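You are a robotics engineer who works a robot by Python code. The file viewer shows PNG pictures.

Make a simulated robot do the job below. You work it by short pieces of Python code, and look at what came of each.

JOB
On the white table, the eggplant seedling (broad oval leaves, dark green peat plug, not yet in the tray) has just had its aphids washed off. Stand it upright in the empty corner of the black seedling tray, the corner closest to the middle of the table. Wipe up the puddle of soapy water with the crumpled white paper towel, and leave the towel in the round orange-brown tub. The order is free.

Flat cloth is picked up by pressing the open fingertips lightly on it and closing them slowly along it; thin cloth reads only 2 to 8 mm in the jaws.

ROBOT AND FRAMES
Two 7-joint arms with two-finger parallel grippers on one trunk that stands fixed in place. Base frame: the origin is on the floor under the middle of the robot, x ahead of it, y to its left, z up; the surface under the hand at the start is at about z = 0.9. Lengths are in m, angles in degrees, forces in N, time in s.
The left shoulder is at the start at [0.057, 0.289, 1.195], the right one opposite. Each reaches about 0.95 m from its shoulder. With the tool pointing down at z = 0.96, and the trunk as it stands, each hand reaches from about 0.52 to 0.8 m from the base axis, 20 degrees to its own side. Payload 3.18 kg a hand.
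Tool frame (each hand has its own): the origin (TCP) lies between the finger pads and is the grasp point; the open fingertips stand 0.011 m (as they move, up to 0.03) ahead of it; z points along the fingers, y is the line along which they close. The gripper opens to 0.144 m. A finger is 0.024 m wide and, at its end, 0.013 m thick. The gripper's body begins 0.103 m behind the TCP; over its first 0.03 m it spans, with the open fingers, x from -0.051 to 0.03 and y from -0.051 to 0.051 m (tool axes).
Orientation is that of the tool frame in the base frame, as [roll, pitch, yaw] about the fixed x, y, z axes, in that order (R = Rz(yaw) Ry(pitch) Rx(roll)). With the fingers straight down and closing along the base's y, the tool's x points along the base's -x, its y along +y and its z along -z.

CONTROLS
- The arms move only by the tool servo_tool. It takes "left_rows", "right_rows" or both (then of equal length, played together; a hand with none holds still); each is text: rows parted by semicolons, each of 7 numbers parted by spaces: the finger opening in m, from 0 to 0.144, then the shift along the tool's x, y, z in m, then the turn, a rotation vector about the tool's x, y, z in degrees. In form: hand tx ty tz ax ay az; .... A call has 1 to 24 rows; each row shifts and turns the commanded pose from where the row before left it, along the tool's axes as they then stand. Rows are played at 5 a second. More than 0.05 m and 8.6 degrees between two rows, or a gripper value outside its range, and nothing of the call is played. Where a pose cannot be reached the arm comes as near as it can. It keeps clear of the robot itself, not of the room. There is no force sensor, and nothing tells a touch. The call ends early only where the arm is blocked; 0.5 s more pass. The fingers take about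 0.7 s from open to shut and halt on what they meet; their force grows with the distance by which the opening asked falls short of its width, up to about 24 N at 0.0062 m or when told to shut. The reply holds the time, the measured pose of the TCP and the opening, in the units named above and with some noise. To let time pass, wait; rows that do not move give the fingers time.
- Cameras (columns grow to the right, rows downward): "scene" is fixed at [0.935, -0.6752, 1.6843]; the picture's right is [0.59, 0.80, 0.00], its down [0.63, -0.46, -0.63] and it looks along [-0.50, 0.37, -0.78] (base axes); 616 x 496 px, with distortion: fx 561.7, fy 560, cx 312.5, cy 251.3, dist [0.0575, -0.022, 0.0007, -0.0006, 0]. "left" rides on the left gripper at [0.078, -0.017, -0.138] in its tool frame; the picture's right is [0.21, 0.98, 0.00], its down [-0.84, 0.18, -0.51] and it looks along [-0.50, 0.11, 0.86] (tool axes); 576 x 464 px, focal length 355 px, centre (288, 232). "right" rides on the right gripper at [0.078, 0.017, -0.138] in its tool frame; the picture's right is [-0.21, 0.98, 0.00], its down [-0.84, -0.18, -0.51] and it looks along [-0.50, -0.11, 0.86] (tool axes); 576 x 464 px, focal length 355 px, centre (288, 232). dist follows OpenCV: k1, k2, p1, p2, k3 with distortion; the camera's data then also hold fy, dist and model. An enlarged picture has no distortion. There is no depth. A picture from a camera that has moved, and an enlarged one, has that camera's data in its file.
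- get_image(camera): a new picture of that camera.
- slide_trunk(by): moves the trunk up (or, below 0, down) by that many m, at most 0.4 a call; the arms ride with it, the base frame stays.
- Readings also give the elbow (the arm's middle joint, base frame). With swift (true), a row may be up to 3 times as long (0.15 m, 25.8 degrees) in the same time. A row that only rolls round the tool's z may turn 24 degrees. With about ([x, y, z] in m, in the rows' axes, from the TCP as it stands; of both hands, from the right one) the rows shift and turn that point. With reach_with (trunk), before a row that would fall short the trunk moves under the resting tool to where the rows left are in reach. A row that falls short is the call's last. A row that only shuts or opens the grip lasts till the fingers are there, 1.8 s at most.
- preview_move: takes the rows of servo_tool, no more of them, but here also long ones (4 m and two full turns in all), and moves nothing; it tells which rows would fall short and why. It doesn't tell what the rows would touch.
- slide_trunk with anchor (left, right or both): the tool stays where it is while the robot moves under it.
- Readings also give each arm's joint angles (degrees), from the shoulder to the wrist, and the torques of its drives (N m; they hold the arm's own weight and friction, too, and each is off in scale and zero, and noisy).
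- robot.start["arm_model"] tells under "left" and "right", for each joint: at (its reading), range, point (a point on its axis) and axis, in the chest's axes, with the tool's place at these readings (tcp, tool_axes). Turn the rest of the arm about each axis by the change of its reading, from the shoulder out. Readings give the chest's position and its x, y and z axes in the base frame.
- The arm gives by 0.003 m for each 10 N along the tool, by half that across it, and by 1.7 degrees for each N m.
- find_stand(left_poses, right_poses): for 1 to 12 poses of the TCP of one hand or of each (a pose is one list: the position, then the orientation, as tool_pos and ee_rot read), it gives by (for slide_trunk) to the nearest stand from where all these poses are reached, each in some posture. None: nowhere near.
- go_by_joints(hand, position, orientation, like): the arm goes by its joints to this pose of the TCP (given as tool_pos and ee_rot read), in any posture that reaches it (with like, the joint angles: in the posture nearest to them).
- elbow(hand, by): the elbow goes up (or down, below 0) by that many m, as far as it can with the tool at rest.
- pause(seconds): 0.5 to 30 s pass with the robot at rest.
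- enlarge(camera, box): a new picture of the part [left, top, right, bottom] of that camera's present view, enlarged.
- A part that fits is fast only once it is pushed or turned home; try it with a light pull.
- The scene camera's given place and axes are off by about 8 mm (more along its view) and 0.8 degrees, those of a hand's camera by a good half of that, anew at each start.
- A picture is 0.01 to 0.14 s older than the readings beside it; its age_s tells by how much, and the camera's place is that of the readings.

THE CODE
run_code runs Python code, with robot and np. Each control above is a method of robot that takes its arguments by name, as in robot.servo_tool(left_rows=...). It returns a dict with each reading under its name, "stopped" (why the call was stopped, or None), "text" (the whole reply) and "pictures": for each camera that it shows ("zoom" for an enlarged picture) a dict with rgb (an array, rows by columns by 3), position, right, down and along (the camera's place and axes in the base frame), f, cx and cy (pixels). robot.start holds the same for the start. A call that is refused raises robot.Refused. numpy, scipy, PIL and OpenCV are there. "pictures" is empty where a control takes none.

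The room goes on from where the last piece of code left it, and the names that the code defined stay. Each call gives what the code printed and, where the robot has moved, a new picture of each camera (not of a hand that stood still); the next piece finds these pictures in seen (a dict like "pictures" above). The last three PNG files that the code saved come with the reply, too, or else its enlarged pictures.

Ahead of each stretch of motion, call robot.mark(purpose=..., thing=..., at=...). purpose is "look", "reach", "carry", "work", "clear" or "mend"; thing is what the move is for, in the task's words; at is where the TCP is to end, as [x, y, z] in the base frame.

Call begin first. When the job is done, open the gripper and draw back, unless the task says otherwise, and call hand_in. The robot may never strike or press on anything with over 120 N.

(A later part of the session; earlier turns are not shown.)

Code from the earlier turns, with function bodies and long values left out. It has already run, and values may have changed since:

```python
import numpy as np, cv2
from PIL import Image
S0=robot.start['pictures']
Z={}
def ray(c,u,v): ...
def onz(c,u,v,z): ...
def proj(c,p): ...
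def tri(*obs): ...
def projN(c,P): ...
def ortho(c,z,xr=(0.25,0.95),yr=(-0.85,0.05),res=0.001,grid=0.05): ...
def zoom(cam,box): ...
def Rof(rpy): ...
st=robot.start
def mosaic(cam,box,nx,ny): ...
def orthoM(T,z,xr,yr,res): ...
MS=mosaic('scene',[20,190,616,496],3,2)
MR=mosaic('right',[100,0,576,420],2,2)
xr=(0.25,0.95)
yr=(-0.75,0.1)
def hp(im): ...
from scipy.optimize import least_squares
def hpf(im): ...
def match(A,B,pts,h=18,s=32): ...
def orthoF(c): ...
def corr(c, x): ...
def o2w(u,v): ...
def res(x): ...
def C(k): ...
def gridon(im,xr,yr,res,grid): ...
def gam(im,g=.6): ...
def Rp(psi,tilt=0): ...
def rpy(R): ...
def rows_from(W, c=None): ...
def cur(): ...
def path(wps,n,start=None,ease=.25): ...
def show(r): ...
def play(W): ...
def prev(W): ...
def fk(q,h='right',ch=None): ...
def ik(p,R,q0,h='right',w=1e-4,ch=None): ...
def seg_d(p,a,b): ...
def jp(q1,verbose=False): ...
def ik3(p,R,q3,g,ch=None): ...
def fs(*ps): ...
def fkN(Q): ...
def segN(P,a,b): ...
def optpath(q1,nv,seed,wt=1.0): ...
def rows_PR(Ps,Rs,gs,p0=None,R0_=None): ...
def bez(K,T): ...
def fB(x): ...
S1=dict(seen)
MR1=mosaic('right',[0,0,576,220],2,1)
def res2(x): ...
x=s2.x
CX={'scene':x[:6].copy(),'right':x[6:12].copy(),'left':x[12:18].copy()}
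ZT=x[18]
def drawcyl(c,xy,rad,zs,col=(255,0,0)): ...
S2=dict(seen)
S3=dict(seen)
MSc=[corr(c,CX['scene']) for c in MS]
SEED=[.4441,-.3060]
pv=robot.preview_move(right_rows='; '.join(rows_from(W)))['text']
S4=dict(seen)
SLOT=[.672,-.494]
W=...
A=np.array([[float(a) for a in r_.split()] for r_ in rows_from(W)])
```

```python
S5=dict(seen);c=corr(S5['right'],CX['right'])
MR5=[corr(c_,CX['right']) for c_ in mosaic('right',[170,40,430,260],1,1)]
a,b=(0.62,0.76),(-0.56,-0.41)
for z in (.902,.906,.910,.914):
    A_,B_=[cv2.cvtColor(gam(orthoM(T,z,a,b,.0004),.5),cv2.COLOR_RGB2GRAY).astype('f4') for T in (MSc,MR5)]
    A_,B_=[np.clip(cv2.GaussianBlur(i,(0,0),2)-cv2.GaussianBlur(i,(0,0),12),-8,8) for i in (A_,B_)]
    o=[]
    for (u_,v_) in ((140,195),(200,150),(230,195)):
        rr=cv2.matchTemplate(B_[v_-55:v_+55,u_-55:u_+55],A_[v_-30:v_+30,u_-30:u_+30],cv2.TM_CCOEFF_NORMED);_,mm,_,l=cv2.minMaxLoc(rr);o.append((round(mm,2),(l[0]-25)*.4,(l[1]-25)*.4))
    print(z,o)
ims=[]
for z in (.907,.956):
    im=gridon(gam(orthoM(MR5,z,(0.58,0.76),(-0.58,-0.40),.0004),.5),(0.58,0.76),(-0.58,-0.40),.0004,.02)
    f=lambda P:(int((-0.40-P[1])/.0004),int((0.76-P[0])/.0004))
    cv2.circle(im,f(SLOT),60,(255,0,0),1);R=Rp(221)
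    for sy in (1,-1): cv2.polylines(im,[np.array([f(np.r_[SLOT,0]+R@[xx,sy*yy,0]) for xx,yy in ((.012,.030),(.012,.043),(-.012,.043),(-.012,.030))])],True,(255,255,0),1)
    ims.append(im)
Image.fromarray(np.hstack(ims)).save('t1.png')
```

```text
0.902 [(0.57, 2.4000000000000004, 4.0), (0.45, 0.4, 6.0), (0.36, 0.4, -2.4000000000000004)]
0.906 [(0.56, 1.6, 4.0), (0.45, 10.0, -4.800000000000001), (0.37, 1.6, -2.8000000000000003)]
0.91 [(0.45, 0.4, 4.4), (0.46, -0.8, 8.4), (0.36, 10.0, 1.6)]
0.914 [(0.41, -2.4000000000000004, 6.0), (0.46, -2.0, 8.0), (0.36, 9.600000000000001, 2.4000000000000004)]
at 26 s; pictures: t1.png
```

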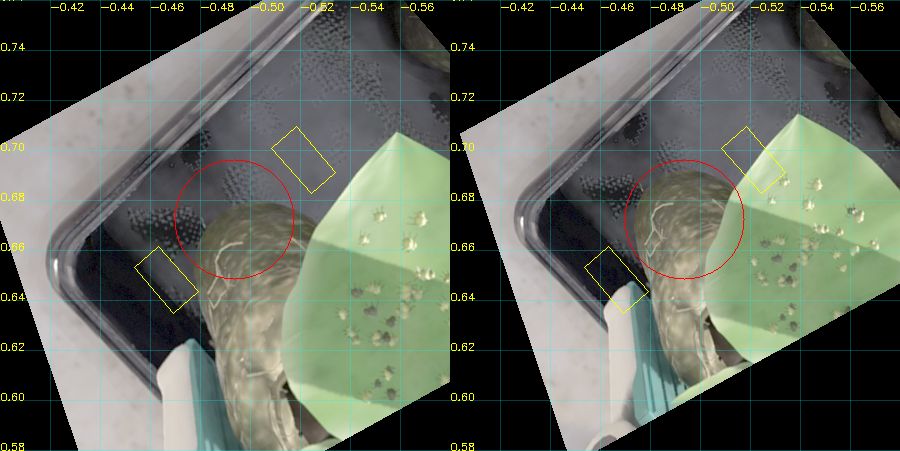

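```python
SLOT=[.6733,-.4955]
robot.mark(purpose='carry',thing='eggplant seedling',at=[*SLOT,.970])
W=[[.6724,-.4945,1.019],[.673,-.4952,1.007],[*SLOT,.994],[*SLOT,.984],[*SLOT,.977],[*SLOT,.973],[*SLOT,.9705],[*SLOT,.9695]]
r=play(np.array([w+[221,0,.038] for w in W]))
Z['s7']=zoom('scene',[220,320,400,480])
```

```text
t 27.7 stopped None [0.6728, -0.4963, 0.9716] [-179.8, 0.0, 41.2] gap 0.0457 
 q [95.5, 44.6, -91.7, 54.3, -125.3, 112.7, -68.4] tq [22.91, -1.52, 7.5, 0.92, -0.22, -0.11, 0.12] elbow [0.3379, -0.52, 1.206] chest [0.0371, -0.0004, 1.194]
 aim [  0.6733  -0.4955   0.9695 221.       0.       0.038 ]
at 28 s; pictures: scene, right, 115_zoom.png
```

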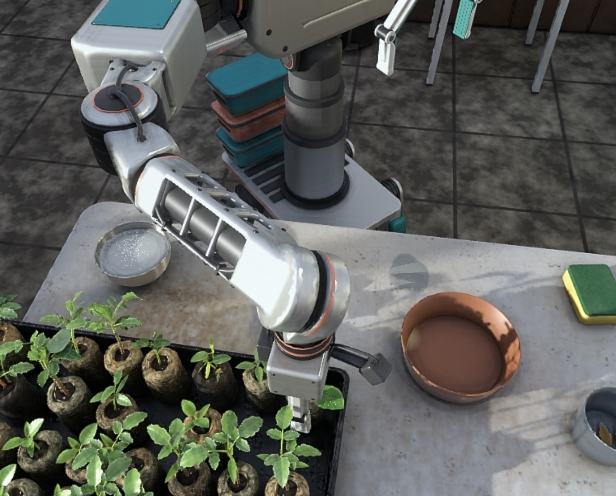

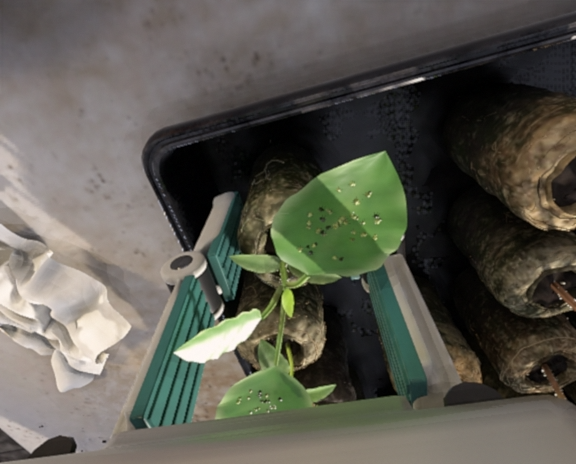

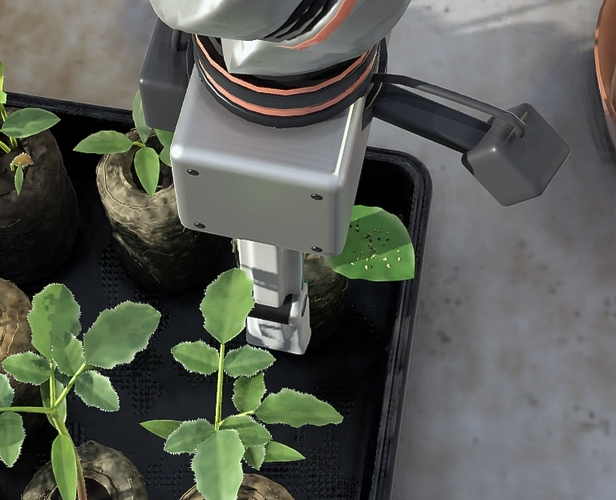

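```python
S6=dict(seen)
# fingertip extension against opening, from the hand camera (tool frame)
def toolcam(c,r):
    p=np.array(r['right_tool_pos']);R=Rof(r['right_ee_rot']);d=dict(c);d['position']=R.T@(c['position']-p)
    for k in('right','down','along'): d[k]=R.T@c[k]
    return d
ct=toolcam(corr(S0['right'],CX['right']),st)
for g,(u,v) in ((.1437,(136.5,227)),(.0952,(190.5,206)),(.0457,(236,193)),(.0428,(240,192))):
    o,d=ray(ct,u,v);P=o+d*(.0122-o[0])/d[0];P2=o+d*(-g/2-o[1])/d[1];print(g,P,P2)
views=[C('s1'),C('r1'),corr(S1['right'],CX['right']),corr(S2['right'],CX['right']),corr(S4['right'],CX['right']),C('r5'),corr(S5['right'],CX['right'])]
a,b=(0.39,0.57),(-0.48,-0.30)
Image.fromarray(np.vstack([np.hstack([gridon(orthoM([c],z,a,b,.0005),a,b,.0005,.02) for c in (views[0],views[1],views[5],views[4])]) for z in (.912,.93)])).save('tw.png')
print('D',tri((C('s1'),375,413),(C('r5'),211,34)))
print('C',tri((C('s1'),230,457),(C('r5'),500,262)))
```

```text
0.1437 [ 0.0122 -0.0708  0.0078] [ 0.0114 -0.0718  0.0095]
0.0952 [ 0.0122 -0.0465  0.0201] [ 0.011  -0.0476  0.0229]
0.0457 [ 0.0122 -0.0233  0.0251] [ 0.0129 -0.0228  0.0234]
0.0428 [ 0.0122 -0.0212  0.0254] [ 0.0118 -0.0214  0.0262]
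D (array([ 0.5466, -0.3443,  0.8984]), array([0.0018, 0.0018]))
C (array([ 0.5379, -0.4494,  0.9368]), array([0.0012, 0.0012]))
at 28 s; pictures: tw.png
```

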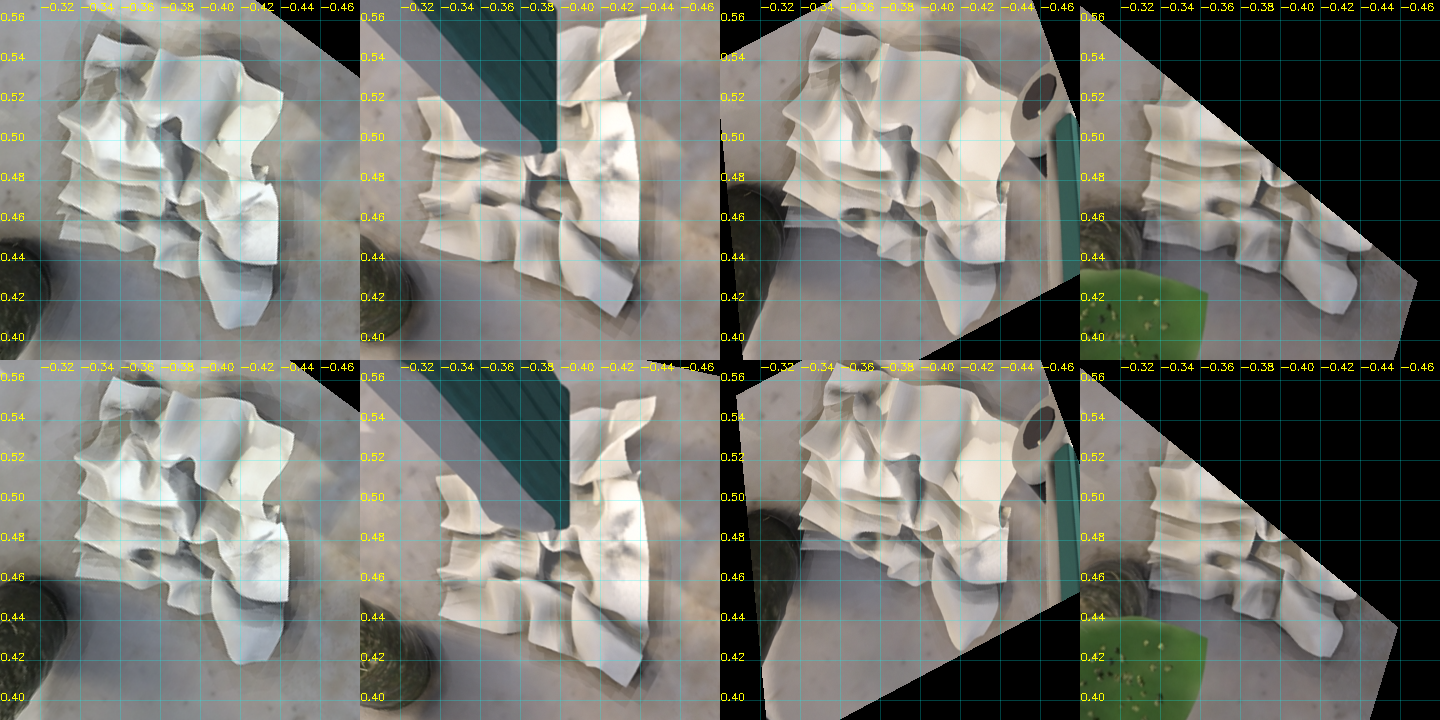

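```python
robot.mark(purpose='clear',thing='eggplant seedling',at=[*SLOT,1.09])
W=[[*SLOT,.9705,221,0,.057],[*SLOT,.9705,221,0,.057]]+[[*SLOT,z,221,0,g] for z,g in ((.975,.057),(.986,.057),(1.002,.064),(1.025,.072),(1.05,.08),(1.074,.08),(1.092,.08))]
r=play(np.array(W))
Z['s8']=zoom('scene',[220,320,400,480]);S7={'right':robot.get_image(camera='right')['pictures']['right']}
```

```text
t 30.1 stopped None [0.6727, -0.4956, 1.0927] [179.9, 0.0, 41.2] gap 0.0795 
 q [107.8, 40.8, -95.8, 47.7, -129.2, 126.8, -79.3] tq [24.06, -4.37, 6.42, 0.22, -0.29, 0.13, 0.06] elbow [0.3439, -0.5034, 1.2705] chest [0.0372, -0.0005, 1.1951]
 aim [  0.6733  -0.4955   1.092  221.       0.       0.08  ]
at 30 s; pictures: scene, right, 118_zoom.png
```

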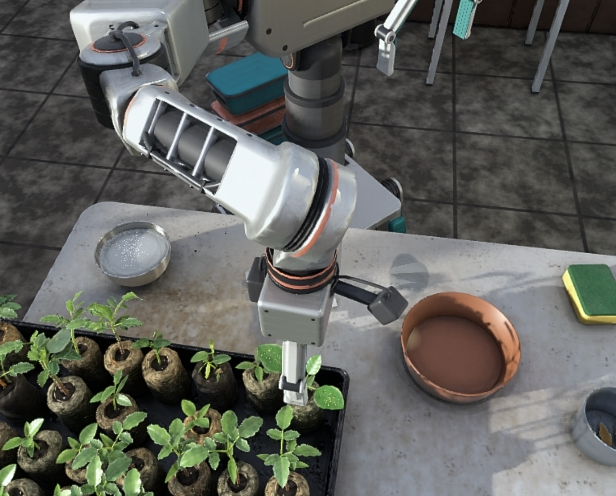

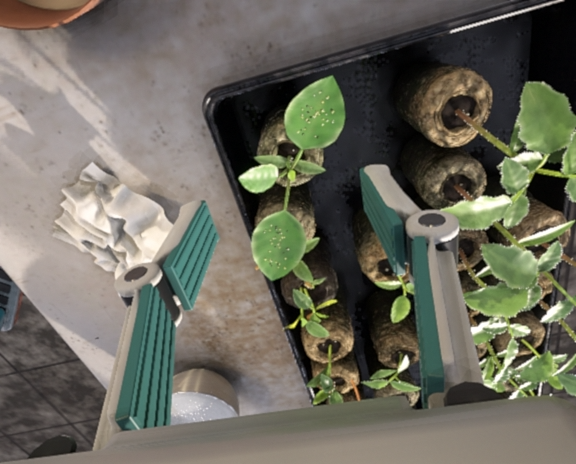

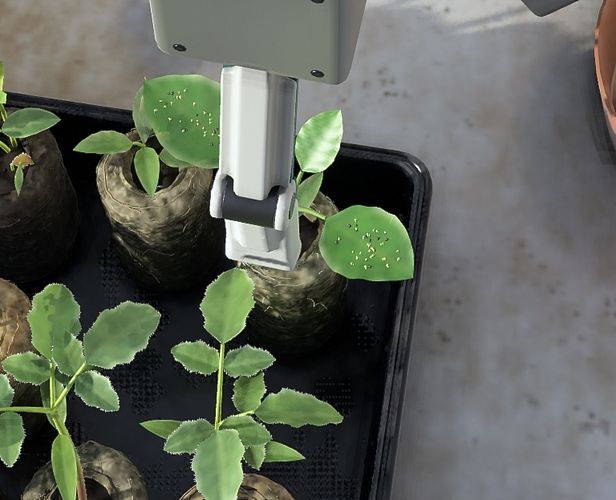

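```python
TW=[.492,-.386]
W=path([[.61,-.44,1.095,208,0,.1],[.535,-.398,1.068,190,0,.13],[.497,-.387,1.02,180,0,.138],[*TW,.985,178,0,.138]],13)
W[:,5]=[.08,.08,.08,.09,.102,.114,.126,.138,.138,.138,.138,.138,.138]
A=np.array([[float(a) for a in r_.split()] for r_ in rows_from(W)]);print(np.linalg.norm(A[:,1:4],axis=1).max(),np.linalg.norm(A[:,4:],axis=1).max())
robot.mark(purpose='reach',thing='crumpled white paper towel',at=[*TW,.925])
r=play(W);Z['s9']=zoom('scene',[220,210,380,340])
```

```text
0.028398424252060184 5.28
t 33.1 stopped None [0.4921, -0.3853, 0.9852] [179.7, 0.0, -1.7] gap 0.138 
 q [86.2, 64.5, -76.3, 111.2, -132.0, 123.1, 5.5] tq [15.82, 1.68, 10.0, 1.64, -0.17, -0.02, 0.15] elbow [0.241, -0.6039, 1.1811] chest [0.0372, -0.0006, 1.1952]
 aim [  0.492  -0.386   0.985 178.      0.      0.138]
at 33 s; pictures: scene, right, 122_zoom.png
```

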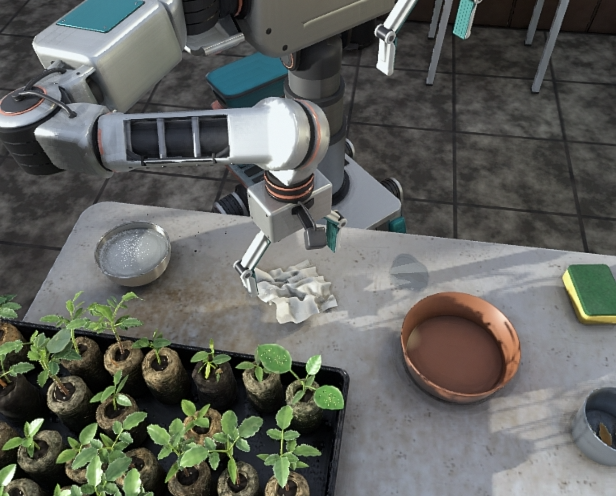

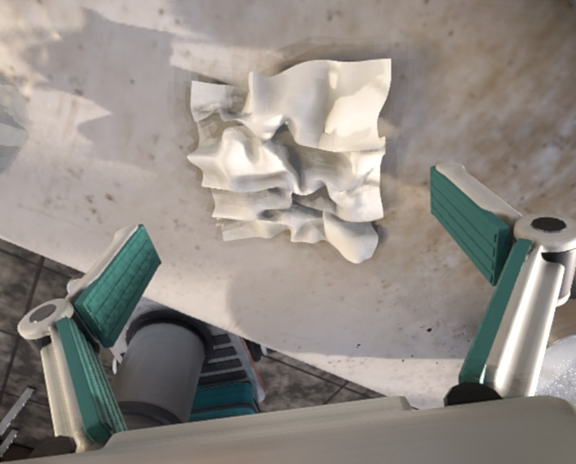

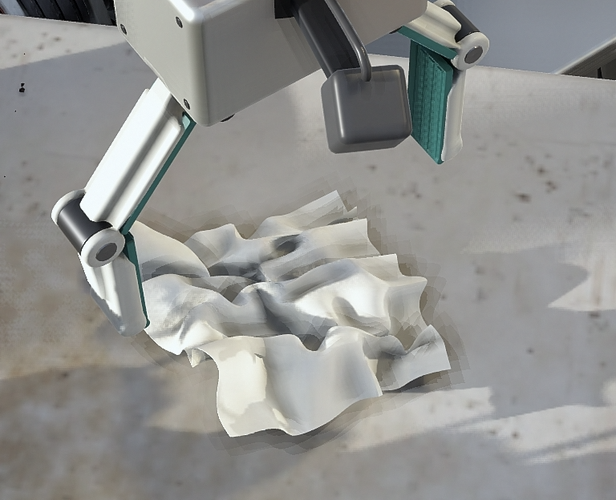

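```python
S8=dict(seen);r8=r
Z['r6']=zoom('right',[170,45,410,275])
for nm,ob in (('C',[('s1',230,457),('r1',140,435)]),('B',[('s1',305,299),('r1',368,186)]),('e1',[('s1',360,356),('r1',359,278)]),('e2',[('s1',342,341),('r1',366,235)]),('e3',[('s1',162,366),('r1',139,210)])):
    P,e=tri(*[(C(k),u,v) for k,u,v in ob]);print(nm,P,e,proj(C('r6'),P).round(0))
# table height from specks: this view against the earlier hand views
c8=corr(S8['right'],CX['right']);c1=corr(S1['right'],CX['right'])
print('speck',tri((c8,431,345.5),(c1,489,113)),tri((c8,349,355),(c1,429.5,156.5)))
Image.fromarray(np.hstack([gridon(orthoM([C('r6')],z,(.39,.57),(-.48,-.30),.0004),(.39,.57),(-.48,-.30),.0004,.02) for z in (.91,.93)])).save('tw.png')
Image.fromarray(Z['r6']['rgb']).save('r6.png')
```

```text
C [ 0.542  -0.4515  0.9466] [0.0001 0.0001] [489.  48.]
B [ 0.4499 -0.328   0.9087] [0.0001 0.0001] [143. 400.]
e1 [ 0.5029 -0.3216  0.8954] [0.0004 0.0004] [ 78. 256.]
e2 [ 0.482  -0.3192  0.8899] [0.0015 0.0015] [ 98. 305.]
e3 [ 0.4382 -0.4366  0.9086] [0. 0.] [449. 363.]
speck (array([ 0.3269, -0.4661,  0.9273]), array([0.0015, 0.0015])) (array([ 0.3186, -0.4043,  0.9177]), array([0.0029, 0.0029]))
at 33 s; pictures: tw.png, r6.png
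```

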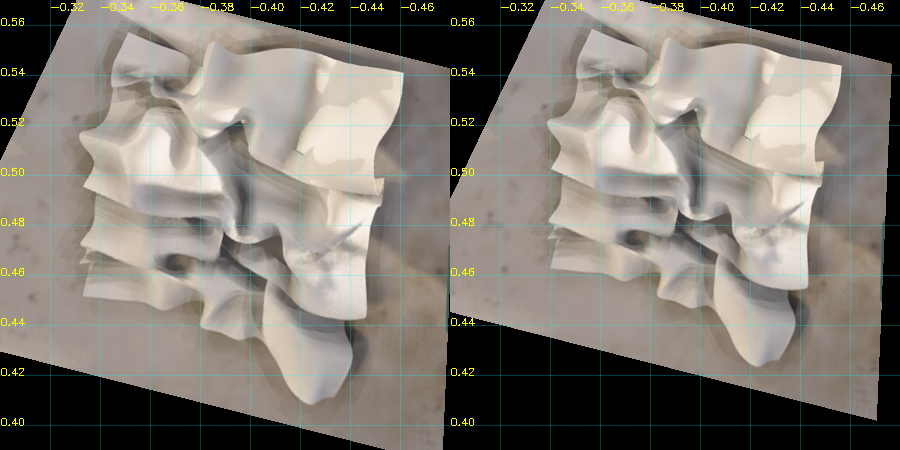

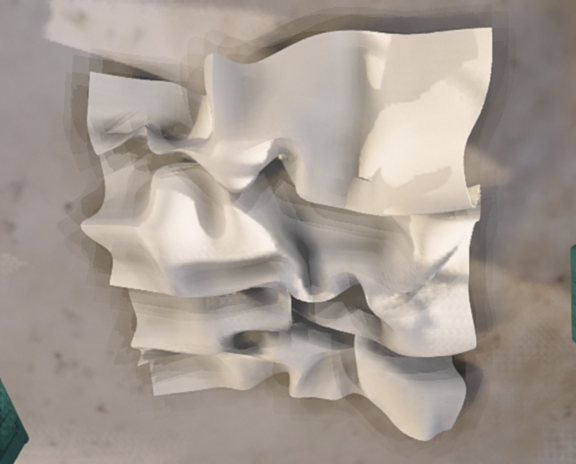

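```python
MR8=mosaic('right',[0,0,576,400],2,2)
MS8=mosaic('scene',[20,190,616,496],3,2)
def tablemask(P):
    x_,y_=P[0],P[1]
    if (x_-.65)*.69+(y_-0)*(-.72)<.03: return False
    if .385<x_<.575 and -.475<y_<-.27: return False
    if np.hypot(x_-.72,y_+.25)<.11 or np.hypot(x_-.3,y_+.56)<.09: return False
    e=np.array([x_-.673,y_+.418])
    if e@[.68,-.73]>-.04 and e@[-.72,-.69]>-.04: return False
    return True
OSc=orthoM([corr(c_,CX['scene']) for c_ in MS],ZT,xr,yr,.001)
def w2(u,v): return np.array([xr[1]-v*.001,yr[1]-u*.001,ZT])
grid=[(u,v) for u in range(40,820,20) for v in range(40,670,20) if tablemask(w2(u,v))]
VW={'S0':(MR,S0['right']),'S1':(MR1,S1['right']),'S2':([S2['right']],S2['right']),'S4':([S4['right']],S4['right']),'S3':([S3['right']],S3['right']),'S5':([S5['right']],S5['right']),'S8':(MR8,MR8[0])}
MM={}
for k,(T,c0) in VW.items():
    O=orthoM([corr(c_,CX['right']) for c_ in T],ZT,xr,yr,.001);valid=O.sum(2)>0
    g=[(u,v) for u,v in grid if valid[v-22:v+22,u-22:u+22].mean()>.95]
    mm=match(OSc,O,g,h=13,s=9);mm=mm[mm[:,4]>.75]
    MM[k]=[(proj(corr(S0['scene'],CX['scene']),w2(u,v)),proj(corr(c0,CX['right']),w2(u+du,v+dv))) for u,v,du,dv,q in mm]
    print(k,len(mm),np.median(mm[:,2:4],0) if len(mm) else None, mm[:,2:4].std(0) if len(mm) else None)
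def onzN(c,UV,z):
    if 'dist' in c:
        K=np.array([[c['f'],0,c['cx']],[0,c['fy'],c['cy']],[0,0,1]]);xy=cv2.undistortPoints(UV[None].astype(float),K,np.array(c['dist']))[:,0]
    else: xy=(UV-[c['cx'],c['cy']])/c['f']
    d=xy[:,:1]*c['right']+xy[:,1:]*c['down']+c['along'];return c['position']+d*((z-c['position'][2])/d[:,2:])
KS=[k for k in MM if len(MM[k])>1]
def res3(y):
    r=list(res2(y[:22]));cs=corr(S0['scene'],y[:6])
    for i,k in enumerate(KS):
        e=y[22+6*i:28+6*i];a_=np.array([m_[0] for m_ in MM[k]]);b_=np.array([m_[1] for m_ in MM[k]])
        r+=list(((onzN(cs,a_,y[18])-onzN(corr(VW[k][1],y[6:12]+e),b_,y[18]))[:,:2]/.001).ravel())+list(e/np.array([.0006]*3+[.002]*3))
    return np.array(r)
s3=least_squares(res3,np.r_[x,np.zeros(6*len(KS))],x_scale=.01,loss='soft_l1');y=s3.x
print(y[:22]);print(y[22:].reshape(-1,6));print(np.sqrt(np.diag(np.linalg.inv(s3.jac.T@s3.jac)))[:22])
```

```text
S0 67 [0.1432 0.1638] [0.3107 0.2458]
S1 40 [ 0.0139 -0.229 ] [0.7152 0.6268]
S2 17 [ 1.2284 -1.7636] [1.3047 1.0402]
S4 17 [ 2.0848 -1.1907] [1.6332 1.6119]
S3 38 [ 1.2393 -4.7566] [0.8404 1.3269]
S5 25 [ 1.1052 -5.0353] [0.9027 1.5442]
S8 28 [ 1.512  -2.9457] [1.3561 0.8029]
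[-0.0024  0.0002  0.0163 -0.0088  0.0002  0.0042  0.0023 -0.0015 -0.0023  0.0003 -0.004   0.0022  0.0041 -0.0014  0.0085 -0.0049  0.0084 -0.0005  0.8998
  0.0089  0.0123  0.0719]
[[-0.0001  0.     -0.0001 -0.0002  0.0003 -0.0004]
 [ 0.      0.0001 -0.     -0.0001  0.0001  0.0008]
 [ 0.0002  0.0008  0.0002 -0.0015  0.0007 -0.0004]
 [-0.0001  0.0009 -0.0004 -0.0012  0.0001 -0.0005]
 [-0.      0.     -0.0002 -0.0013  0.0005  0.0015]
 [-0.0001  0.0006 -0.0001 -0.0011  0.0007  0.    ]
 [-0.0007  0.0007  0.0005 -0.001  -0.0022 -0.0008]]
[0.0017 0.002  0.0022 0.0015 0.0017 0.0013 0.0004 0.0012 0.0021 0.001  0.0011 0.0014 0.0013 0.0019 0.0022 0.003  0.0021 0.0017 0.0024 0.0024 0.0003 0.0004]
at 33 s; pictures: 132_zoom.png, 133_zoom.png, 134_zoom.png
```

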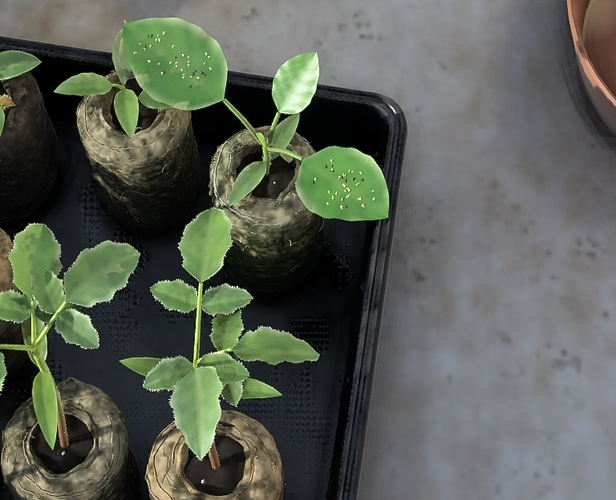

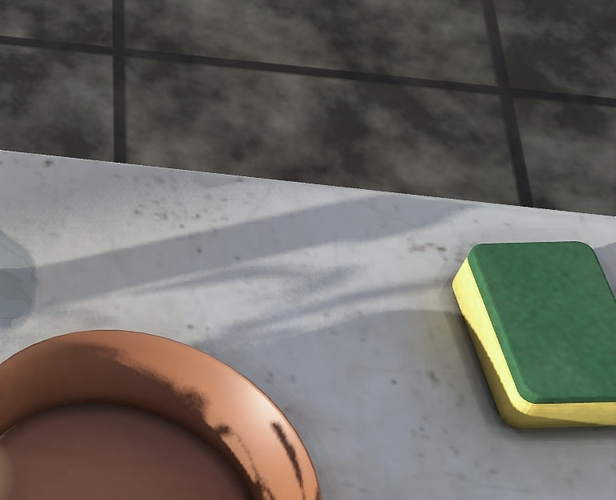

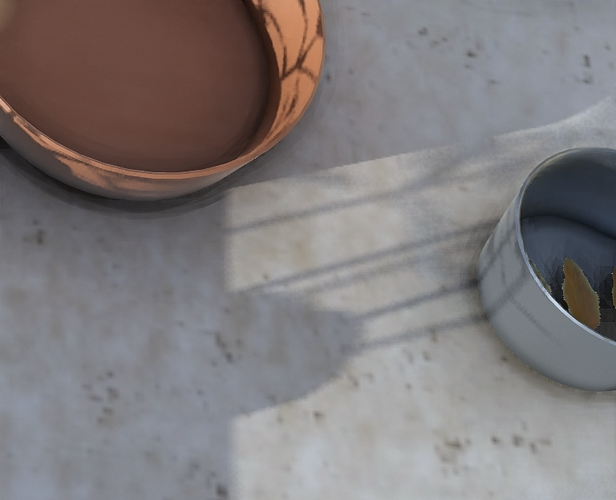

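```python
x=y[:22].copy();CX={'scene':x[:6].copy(),'right':x[6:12].copy(),'left':x[12:18].copy()};ZT=.900
e1_,e2_=onz(C('r6'),112,286,.912),onz(C('r6'),474,250,.922);print(e1_,e2_,onz(C('r6'),300,42,.925),onz(C('r6'),290,392,.912))
TW=[.494,float((e1_[1]+e2_[1])/2)];print(TW)
robot.mark(purpose='reach',thing='crumpled white paper towel',at=[*TW,.925])
W=list(path([[*TW,.96,178,0,.138],[*TW,.924,178,0,.138]],6))
W+=[[*TW,z,178,0,g] for z,g in ((.925,.122),(.928,.106),(.931,.09),(.933,.07),(.934,.05),(.934,.03),(.934,0.0))]
r=play(np.array(W));Z['s10']=zoom('scene',[220,210,380,340])
```

```text
[ 0.496  -0.3341  0.912 ] [ 0.4839 -0.447   0.922 ] [ 0.5521 -0.4096  0.925 ] [ 0.4428 -0.3801  0.912 ]
[0.494, -0.39054570184145815]
t 45.6 stopped None [0.494, -0.3913, 0.9346] [180.0, -0.1, -2.0] gap 0.0031 
 q [79.5, 65.2, -76.3, 110.9, -132.4, 115.5, 8.6] tq [15.59, 2.6, 9.46, 2.12, -0.23, 0.09, 0.09] elbow [0.2369, -0.6068, 1.1632] chest [0.0372, -0.0005, 1.1952]
 aim [  0.494   -0.3905   0.934  178.       0.       0.    ]
at 46 s; pictures: scene, right, 136_zoom.png
```

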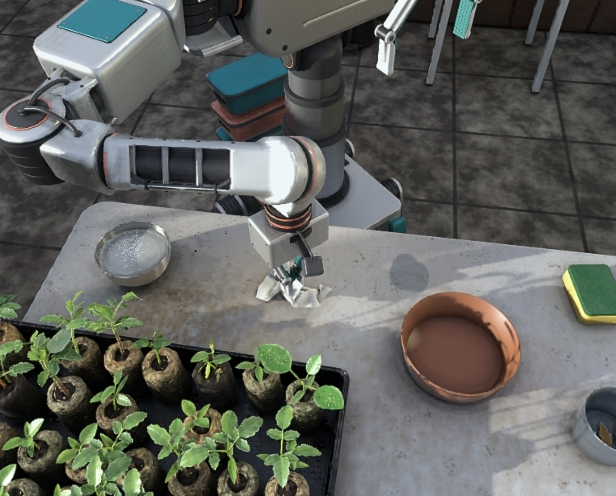

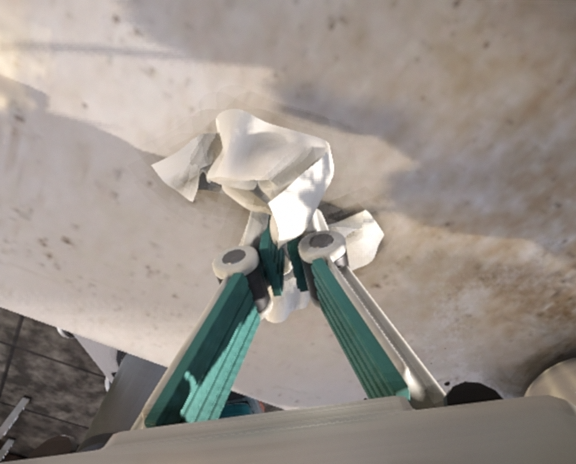

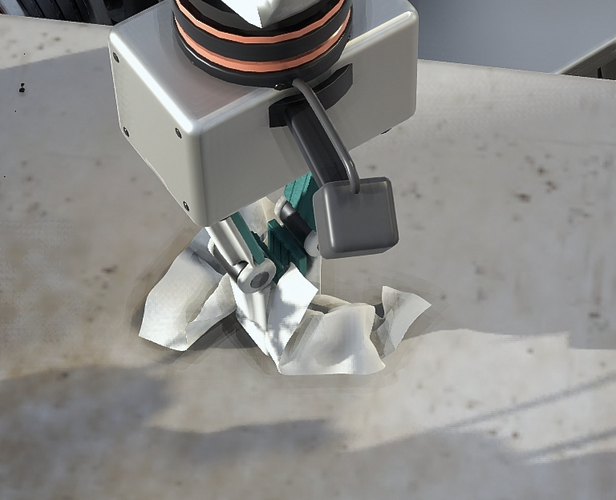

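```python
MSc=[corr(c_,CX['scene']) for c_ in MS]
pa,pb=(.49,.66),(-.30,-.11)
PUD0=orthoM(MSc,ZT,pa,pb,.0004)
Image.fromarray(np.hstack([gridon(i,pa,pb,.0004,.02) for i in (PUD0,orthoM([corr(c_,CX['right']) for c_ in MR1],ZT,pa,pb,.0004))])).save('pud.png')
W=path([[.497,-.384,.965,178,0,0],[.525,-.315,.992,179,0,0],[.562,-.21,.99,180,0,0],[.568,-.185,.975,180,0,0]],13)
pv=robot.preview_move(right_rows='; '.join(rows_from(list(W)+[[.568,-.16,.93,180,0,0],[.55,-.16,.93,180,0,0],[.55,-.26,.93,180,0,0]])))['text'];print(pv)
if 'every row is in reach' in pv:
    robot.mark(purpose='carry',thing='crumpled white paper towel',at=[.568,-.17,.931])
    r=play(W);Z['s11']=zoom('scene',[340,190,500,320])
```

```text
every row is in reach
t 48.8 stopped None [0.5684, -0.1859, 0.976] [-179.7, -0.1, -0.2] gap 0.0031 
 q [87.1, 33.0, -78.4, 94.4, -135.9, 122.9, 18.4] tq [22.47, -0.4, 9.46, 2.03, -0.25, -0.1, 0.08] elbow [0.3774, -0.4586, 1.1733] chest [0.0372, -0.0005, 1.1952]
 aim [  0.568  -0.185   0.975 180.      0.      0.   ]
at 49 s; pictures: scene, right, pud.png
```

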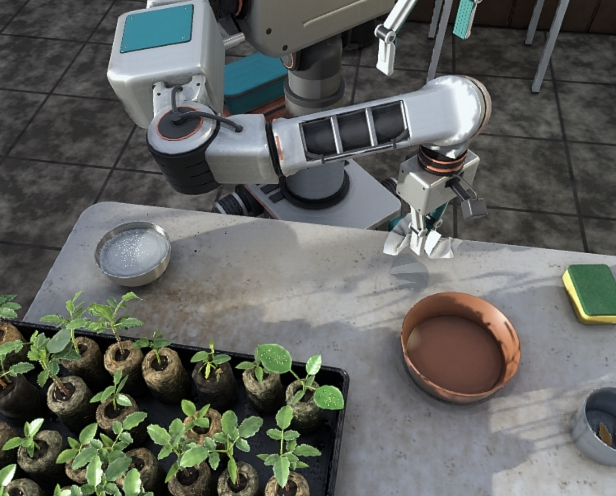

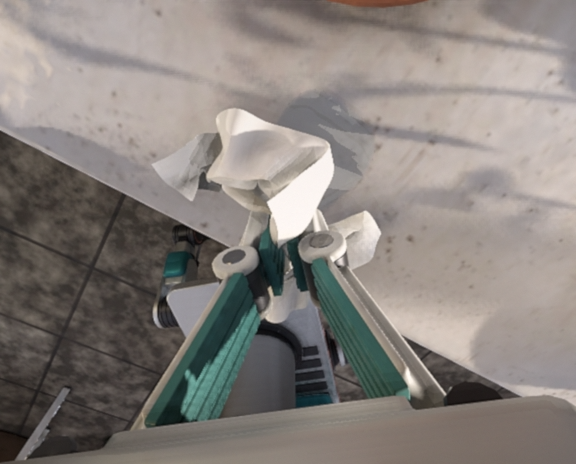

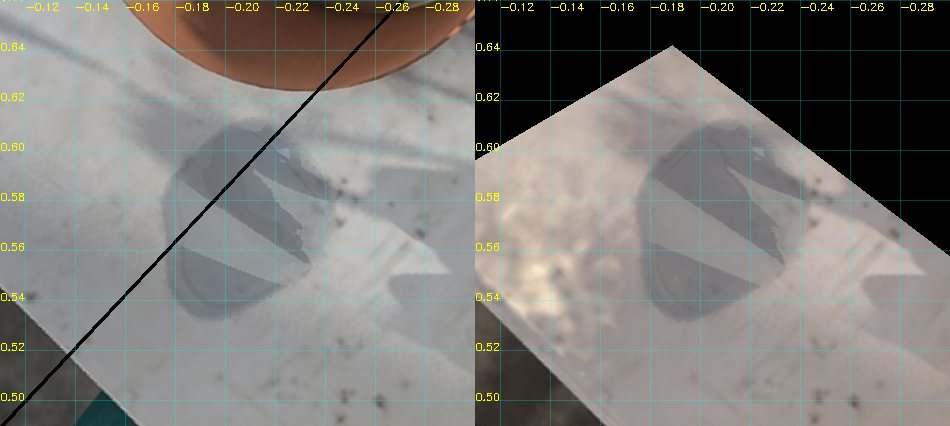

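```python
zw=.931
W=[[.563,-.180,.966],[.556,-.173,.95],[.551,-.170,.937],[.549,-.173,zw],[.548,-.187,zw],[.548,-.203,zw],[.548,-.219,zw],[.550,-.235,zw],[.559,-.246,zw],[.569,-.240,zw],[.570,-.224,zw],[.570,-.208,zw],[.570,-.192,zw],[.570,-.176,zw],[.578,-.166,zw],[.588,-.172,zw],[.590,-.186,zw],[.590,-.201,zw],[.589,-.216,zw],[.587,-.231,zw],[.582,-.246,zw],[.573,-.259,zw],[.565,-.269,zw],[.561,-.274,zw]]
robot.mark(purpose='work',thing='puddle of soapy water',at=W[-1])
r=play(np.array([w+[180,0,0] for w in W]));Z['s12']=zoom('scene',[340,190,500,320])
```

```text
t 54.0 stopped None [0.5609, -0.2748, 0.9314] [180.0, 0.1, -0.2] gap 0.0031 
 q [82.5, 44.6, -78.6, 98.5, -135.7, 117.9, 13.4] tq [21.22, 1.61, 9.85, 2.27, -0.1, 0.1, 0.02] elbow [0.3331, -0.5223, 1.1518] chest [0.0377, 0.0008, 1.193]
 aim [  0.561  -0.274   0.931 180.      0.      0.   ]
at 54 s; pictures: scene, right, 143_zoom.png
```

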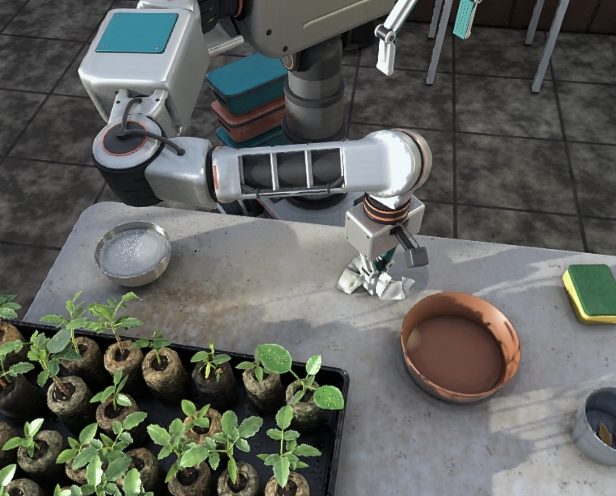

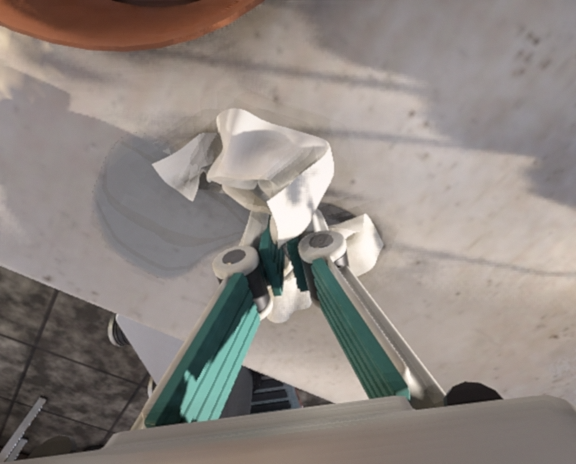

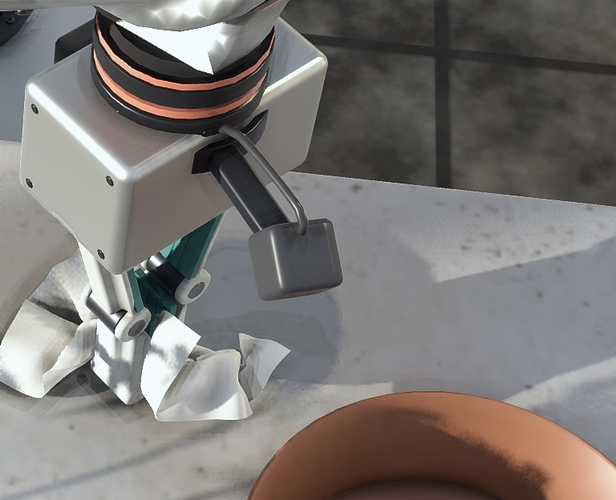

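```python
S9=dict(seen)
Z['r7']=zoom('right',[70,90,290,300])
def st_(im): 
    g=im.astype('f4');m_=np.median(g[g.sum(2)>0]);return np.clip((g-m_)*2.5+128,0,255).astype('u1')
Image.fromarray(np.hstack([gridon(st_(i),pa,pb,.0004,.02) for i in (PUD0,orthoM([C('r7')],ZT,pa,pb,.0004),orthoM([C('s12')],ZT,pa,pb,.0004))])).save('pud.png')
Image.fromarray(Z['r7']['rgb']).save('r7.png')
Image.fromarray(zoom('scene',[325,245,425,315])['rgb']).save('s.png')
```

```text
at 54 s; pictures: pud.png, r7.png, s.png
```

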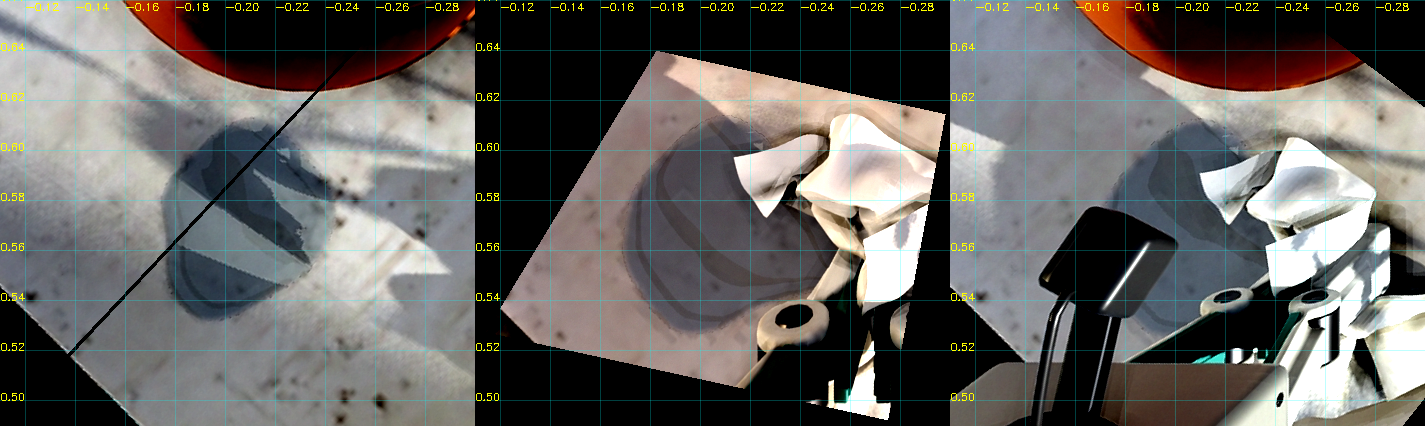

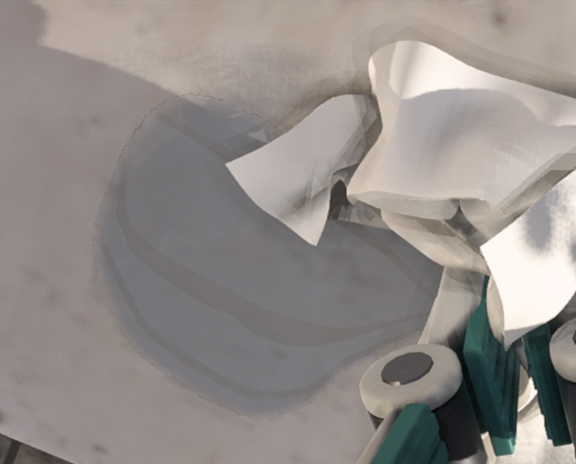

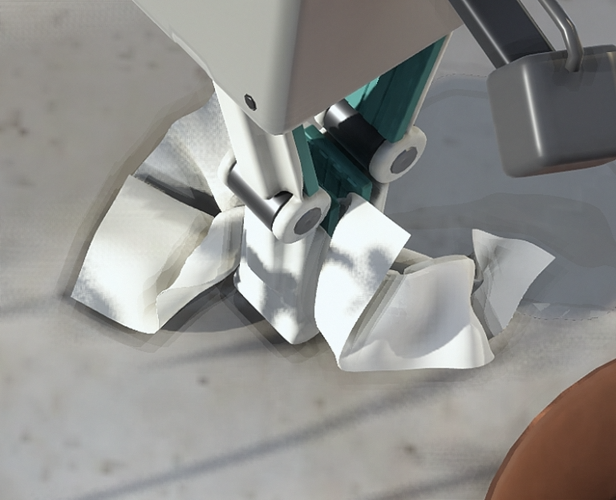

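```python
Z['s13']=zoom('scene',[325,245,425,315]);r9=r
cs=toolcam(C('s13'),r);o,d=ray(cs,298,345);print('tip',o+d*(.011-o[0])/d[0],o+d*(.0135-o[1])/d[1])
for nm,ob in (('wing tip',[('s13',556,257),('r7',226,164)]),('wing2',[('s13',472,229),('r7',316,245)]),('front',[('s13',493,358),('r7',380,45)]),('flap',[('s13',410,235),('r7',482,246)])):
    print(nm,tri(*[(C(k),u,v) for k,u,v in ob]))
print(r['right_joint torques'])
```

```text
tip [0.011  0.0104 0.0298] [0.0139 0.0135 0.0235]
wing tip (array([ 0.6059, -0.2295,  0.9336]), array([0.0002, 0.0002]))
wing2 (array([ 0.5838, -0.2375,  0.9274]), array([0.0005, 0.0005]))
front (array([ 0.6199, -0.2641,  0.9341]), array([0.0005, 0.0005]))
flap (array([ 0.5973, -0.278 ,  0.9736]), array([0.0006, 0.0006]))
[21.22, 1.61, 9.85, 2.27, -0.1, 0.1, 0.02]
at 54 s; pictures: 147_zoom.png
```

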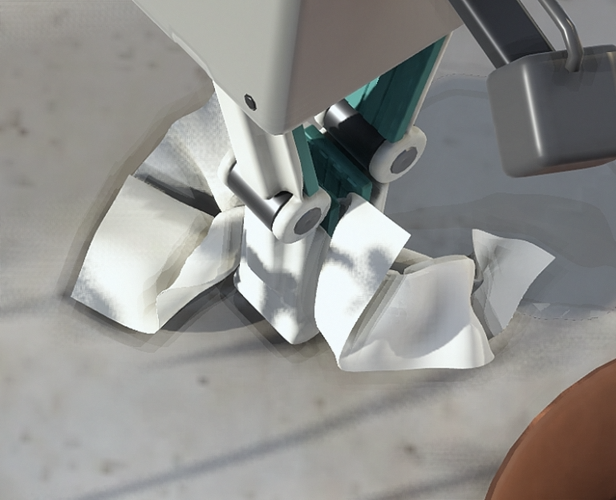

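```python
Z['l8']=zoom('left',[50,120,220,260])
Image.fromarray(Z['s11']['rgb']).save('s11.png');Image.fromarray(Z['l8']['rgb']).save('l8.png');Image.fromarray(robot.get_image(camera='left')['pictures']['left']['rgb']).save('l.png')
```

```text
at 54 s; pictures: s11.png, l8.png, l.png
```

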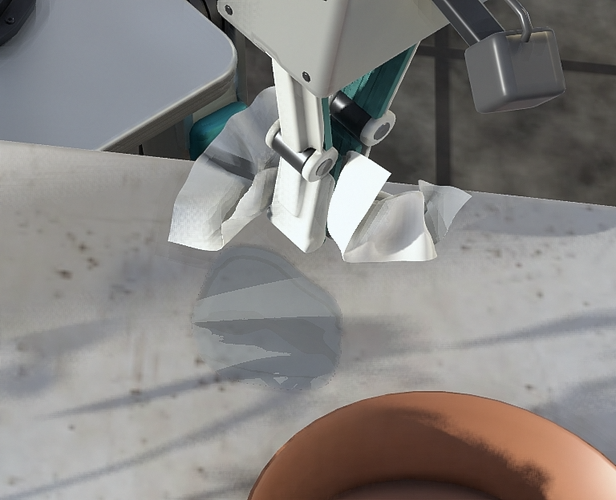

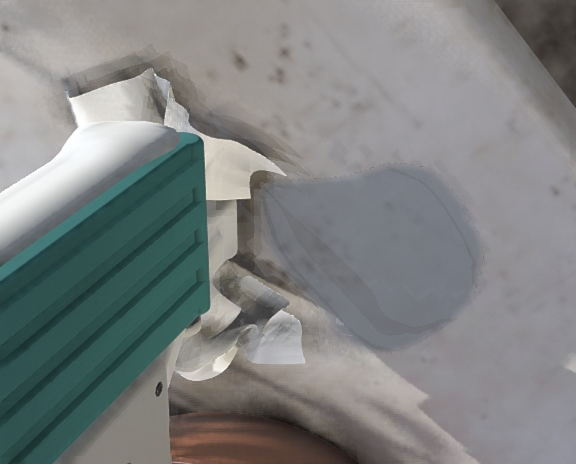

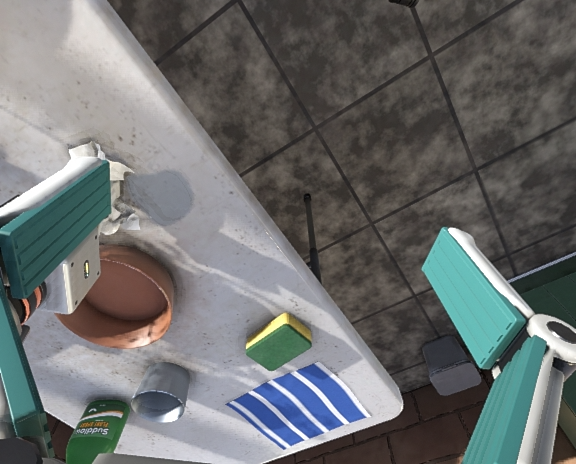

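```python
Z['r9']=zoom('right',[230,170,410,340])
p9=np.array(r9['right_tool_pos'])
for nm,ob in (('a',[('s13',72,297),('l8',152,70)]),('b',[('s13',155,333),('l8',70,96)]),('a2',[('s13',72,297),('l8',70,96)]),('wingtip',[('s13',556,257),('l8',304,363)])):
    P,e=tri(*[(C(k),u,v) for k,u,v in ob]);print(nm,P,e,proj(C('r9'),P))
for uv in ((286,176),(250,172),(204,137),(237,258),(237,200)): print(uv,onz(C('l8'),*uv,.903)-p9)
Image.fromarray(gridon(st_(orthoM([C('l8')],ZT,pa,(-.34,-.13),.0004)),pa,(-.34,-.13),.0004,.02)).save('pud.png');Image.fromarray(Z['r9']['rgb']).save('r9.png')
```

```text
a [ 0.5147 -0.3084  0.8763] [0.0058 0.0058] [374.1965 191.6051]
b [ 0.5351 -0.3177  0.8959] [0.0108 0.0108] [420.57   152.1711]
a2 [ 0.5243 -0.323   0.9014] [0.001 0.001] [456.4321 204.2732]
wingtip [ 0.604  -0.2275  0.9297] [0.0002 0.0002] [-168.0595  -10.0033]
(286, 176) [-0.0217  0.0307 -0.0284]
(250, 172) [-0.0205  0.0174 -0.0284]
(204, 137) [-0.031   0.0008 -0.0284]
(237, 258) [ 0.0175  0.0118 -0.0284]
(237, 200) [-0.0077  0.0123 -0.0284]
at 54 s; pictures: pud.png, r9.png
```

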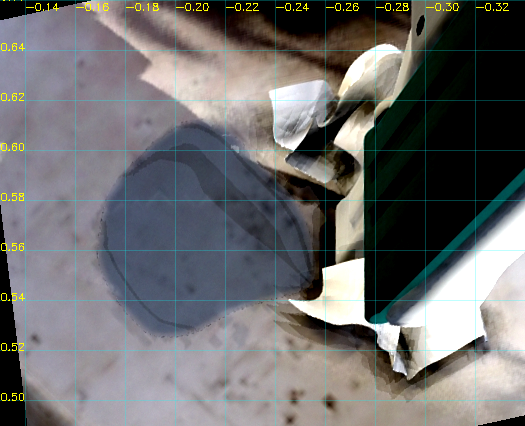

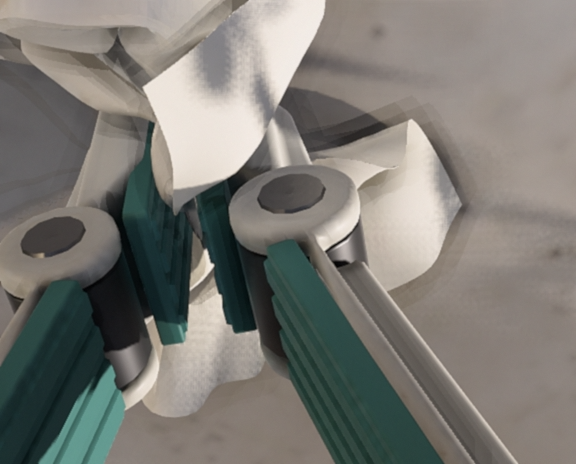

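```python
W=[[.563,-.268,.9295],[.567,-.256,.928],[.572,-.243,.927],[.579,-.231,.927]]
for a_ in np.linspace(-60,330,20):
    W.append([.574+.018*np.cos(np.radians(a_)),-.205+.019*np.sin(np.radians(a_)),.927])
robot.mark(purpose='work',thing='puddle of soapy water',at=[float(a_) for a_ in W[-1]])
r=play(np.array([w+[180,0,0] for w in W]))
Z['l9']=zoom('left',[70,130,240,270]);Z['s14']=zoom('scene',[360,225,470,310])
```

```text
t 59.3 stopped None [0.589, -0.2152, 0.9292] [180.0, 0.2, -0.2] gap 0.0031 
 q [82.8, 34.6, -79.1, 90.3, -137.3, 118.2, 15.0] tq [23.06, -0.21, 9.73, 2.59, -0.27, 0.05, 0.08] elbow [0.3702, -0.4699, 1.1491] chest [0.0367, -0.0, 1.1944]
 aim [  0.5896  -0.2145   0.927  180.       0.       0.    ]
at 59 s; pictures: scene, right, 152_zoom.png, 153_zoom.png
```

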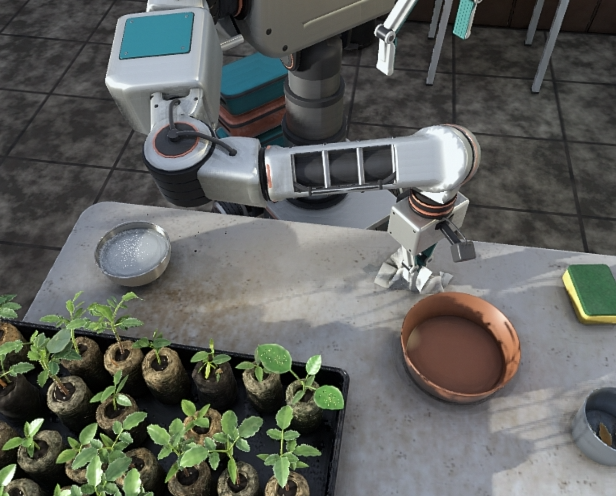

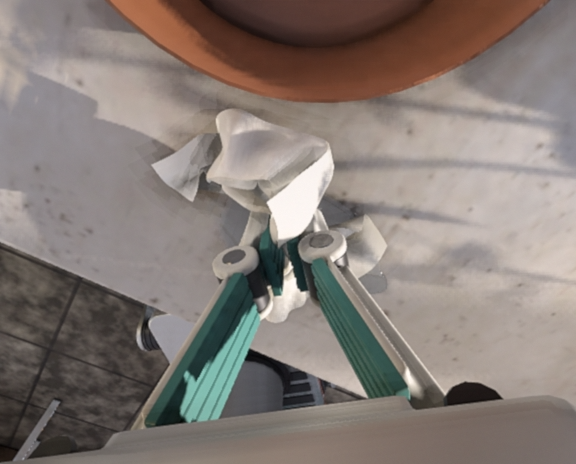

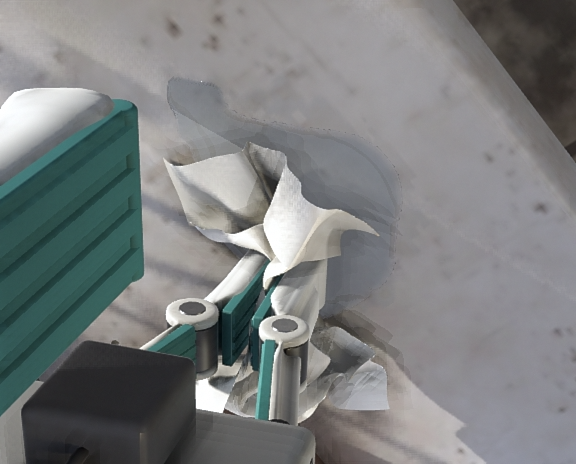

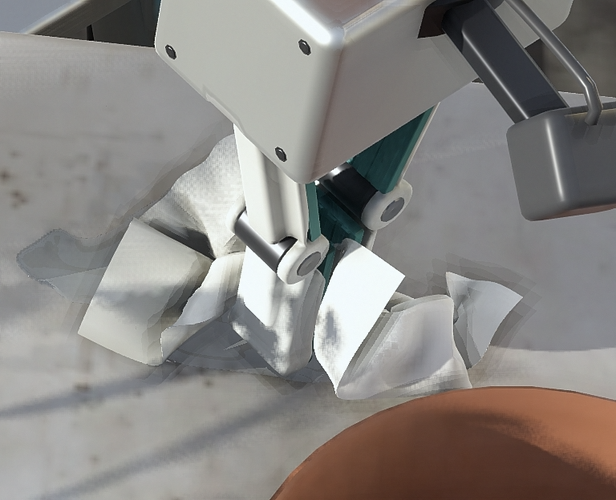

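```python
S10=dict(seen);r10=r
Z['r10']=zoom('right',[140,90,420,330]);Z['l10']=zoom('left',[110,145,200,225])
pa,pb=(.48,.66),(-.32,-.13)
Image.fromarray(np.hstack([gridon(st_(orthoM([C(k)],ZT,pa,pb,.0004)),pa,pb,.0004,.02) for k in ('l8','l9','s14')])).save('pud.png')
Image.fromarray(Z['r10']['rgb']).save('r10.png');Image.fromarray(Z['l10']['rgb']).save('l10.png')
```

```text
at 59 s; pictures: pud.png, r10.png, l10.png
```

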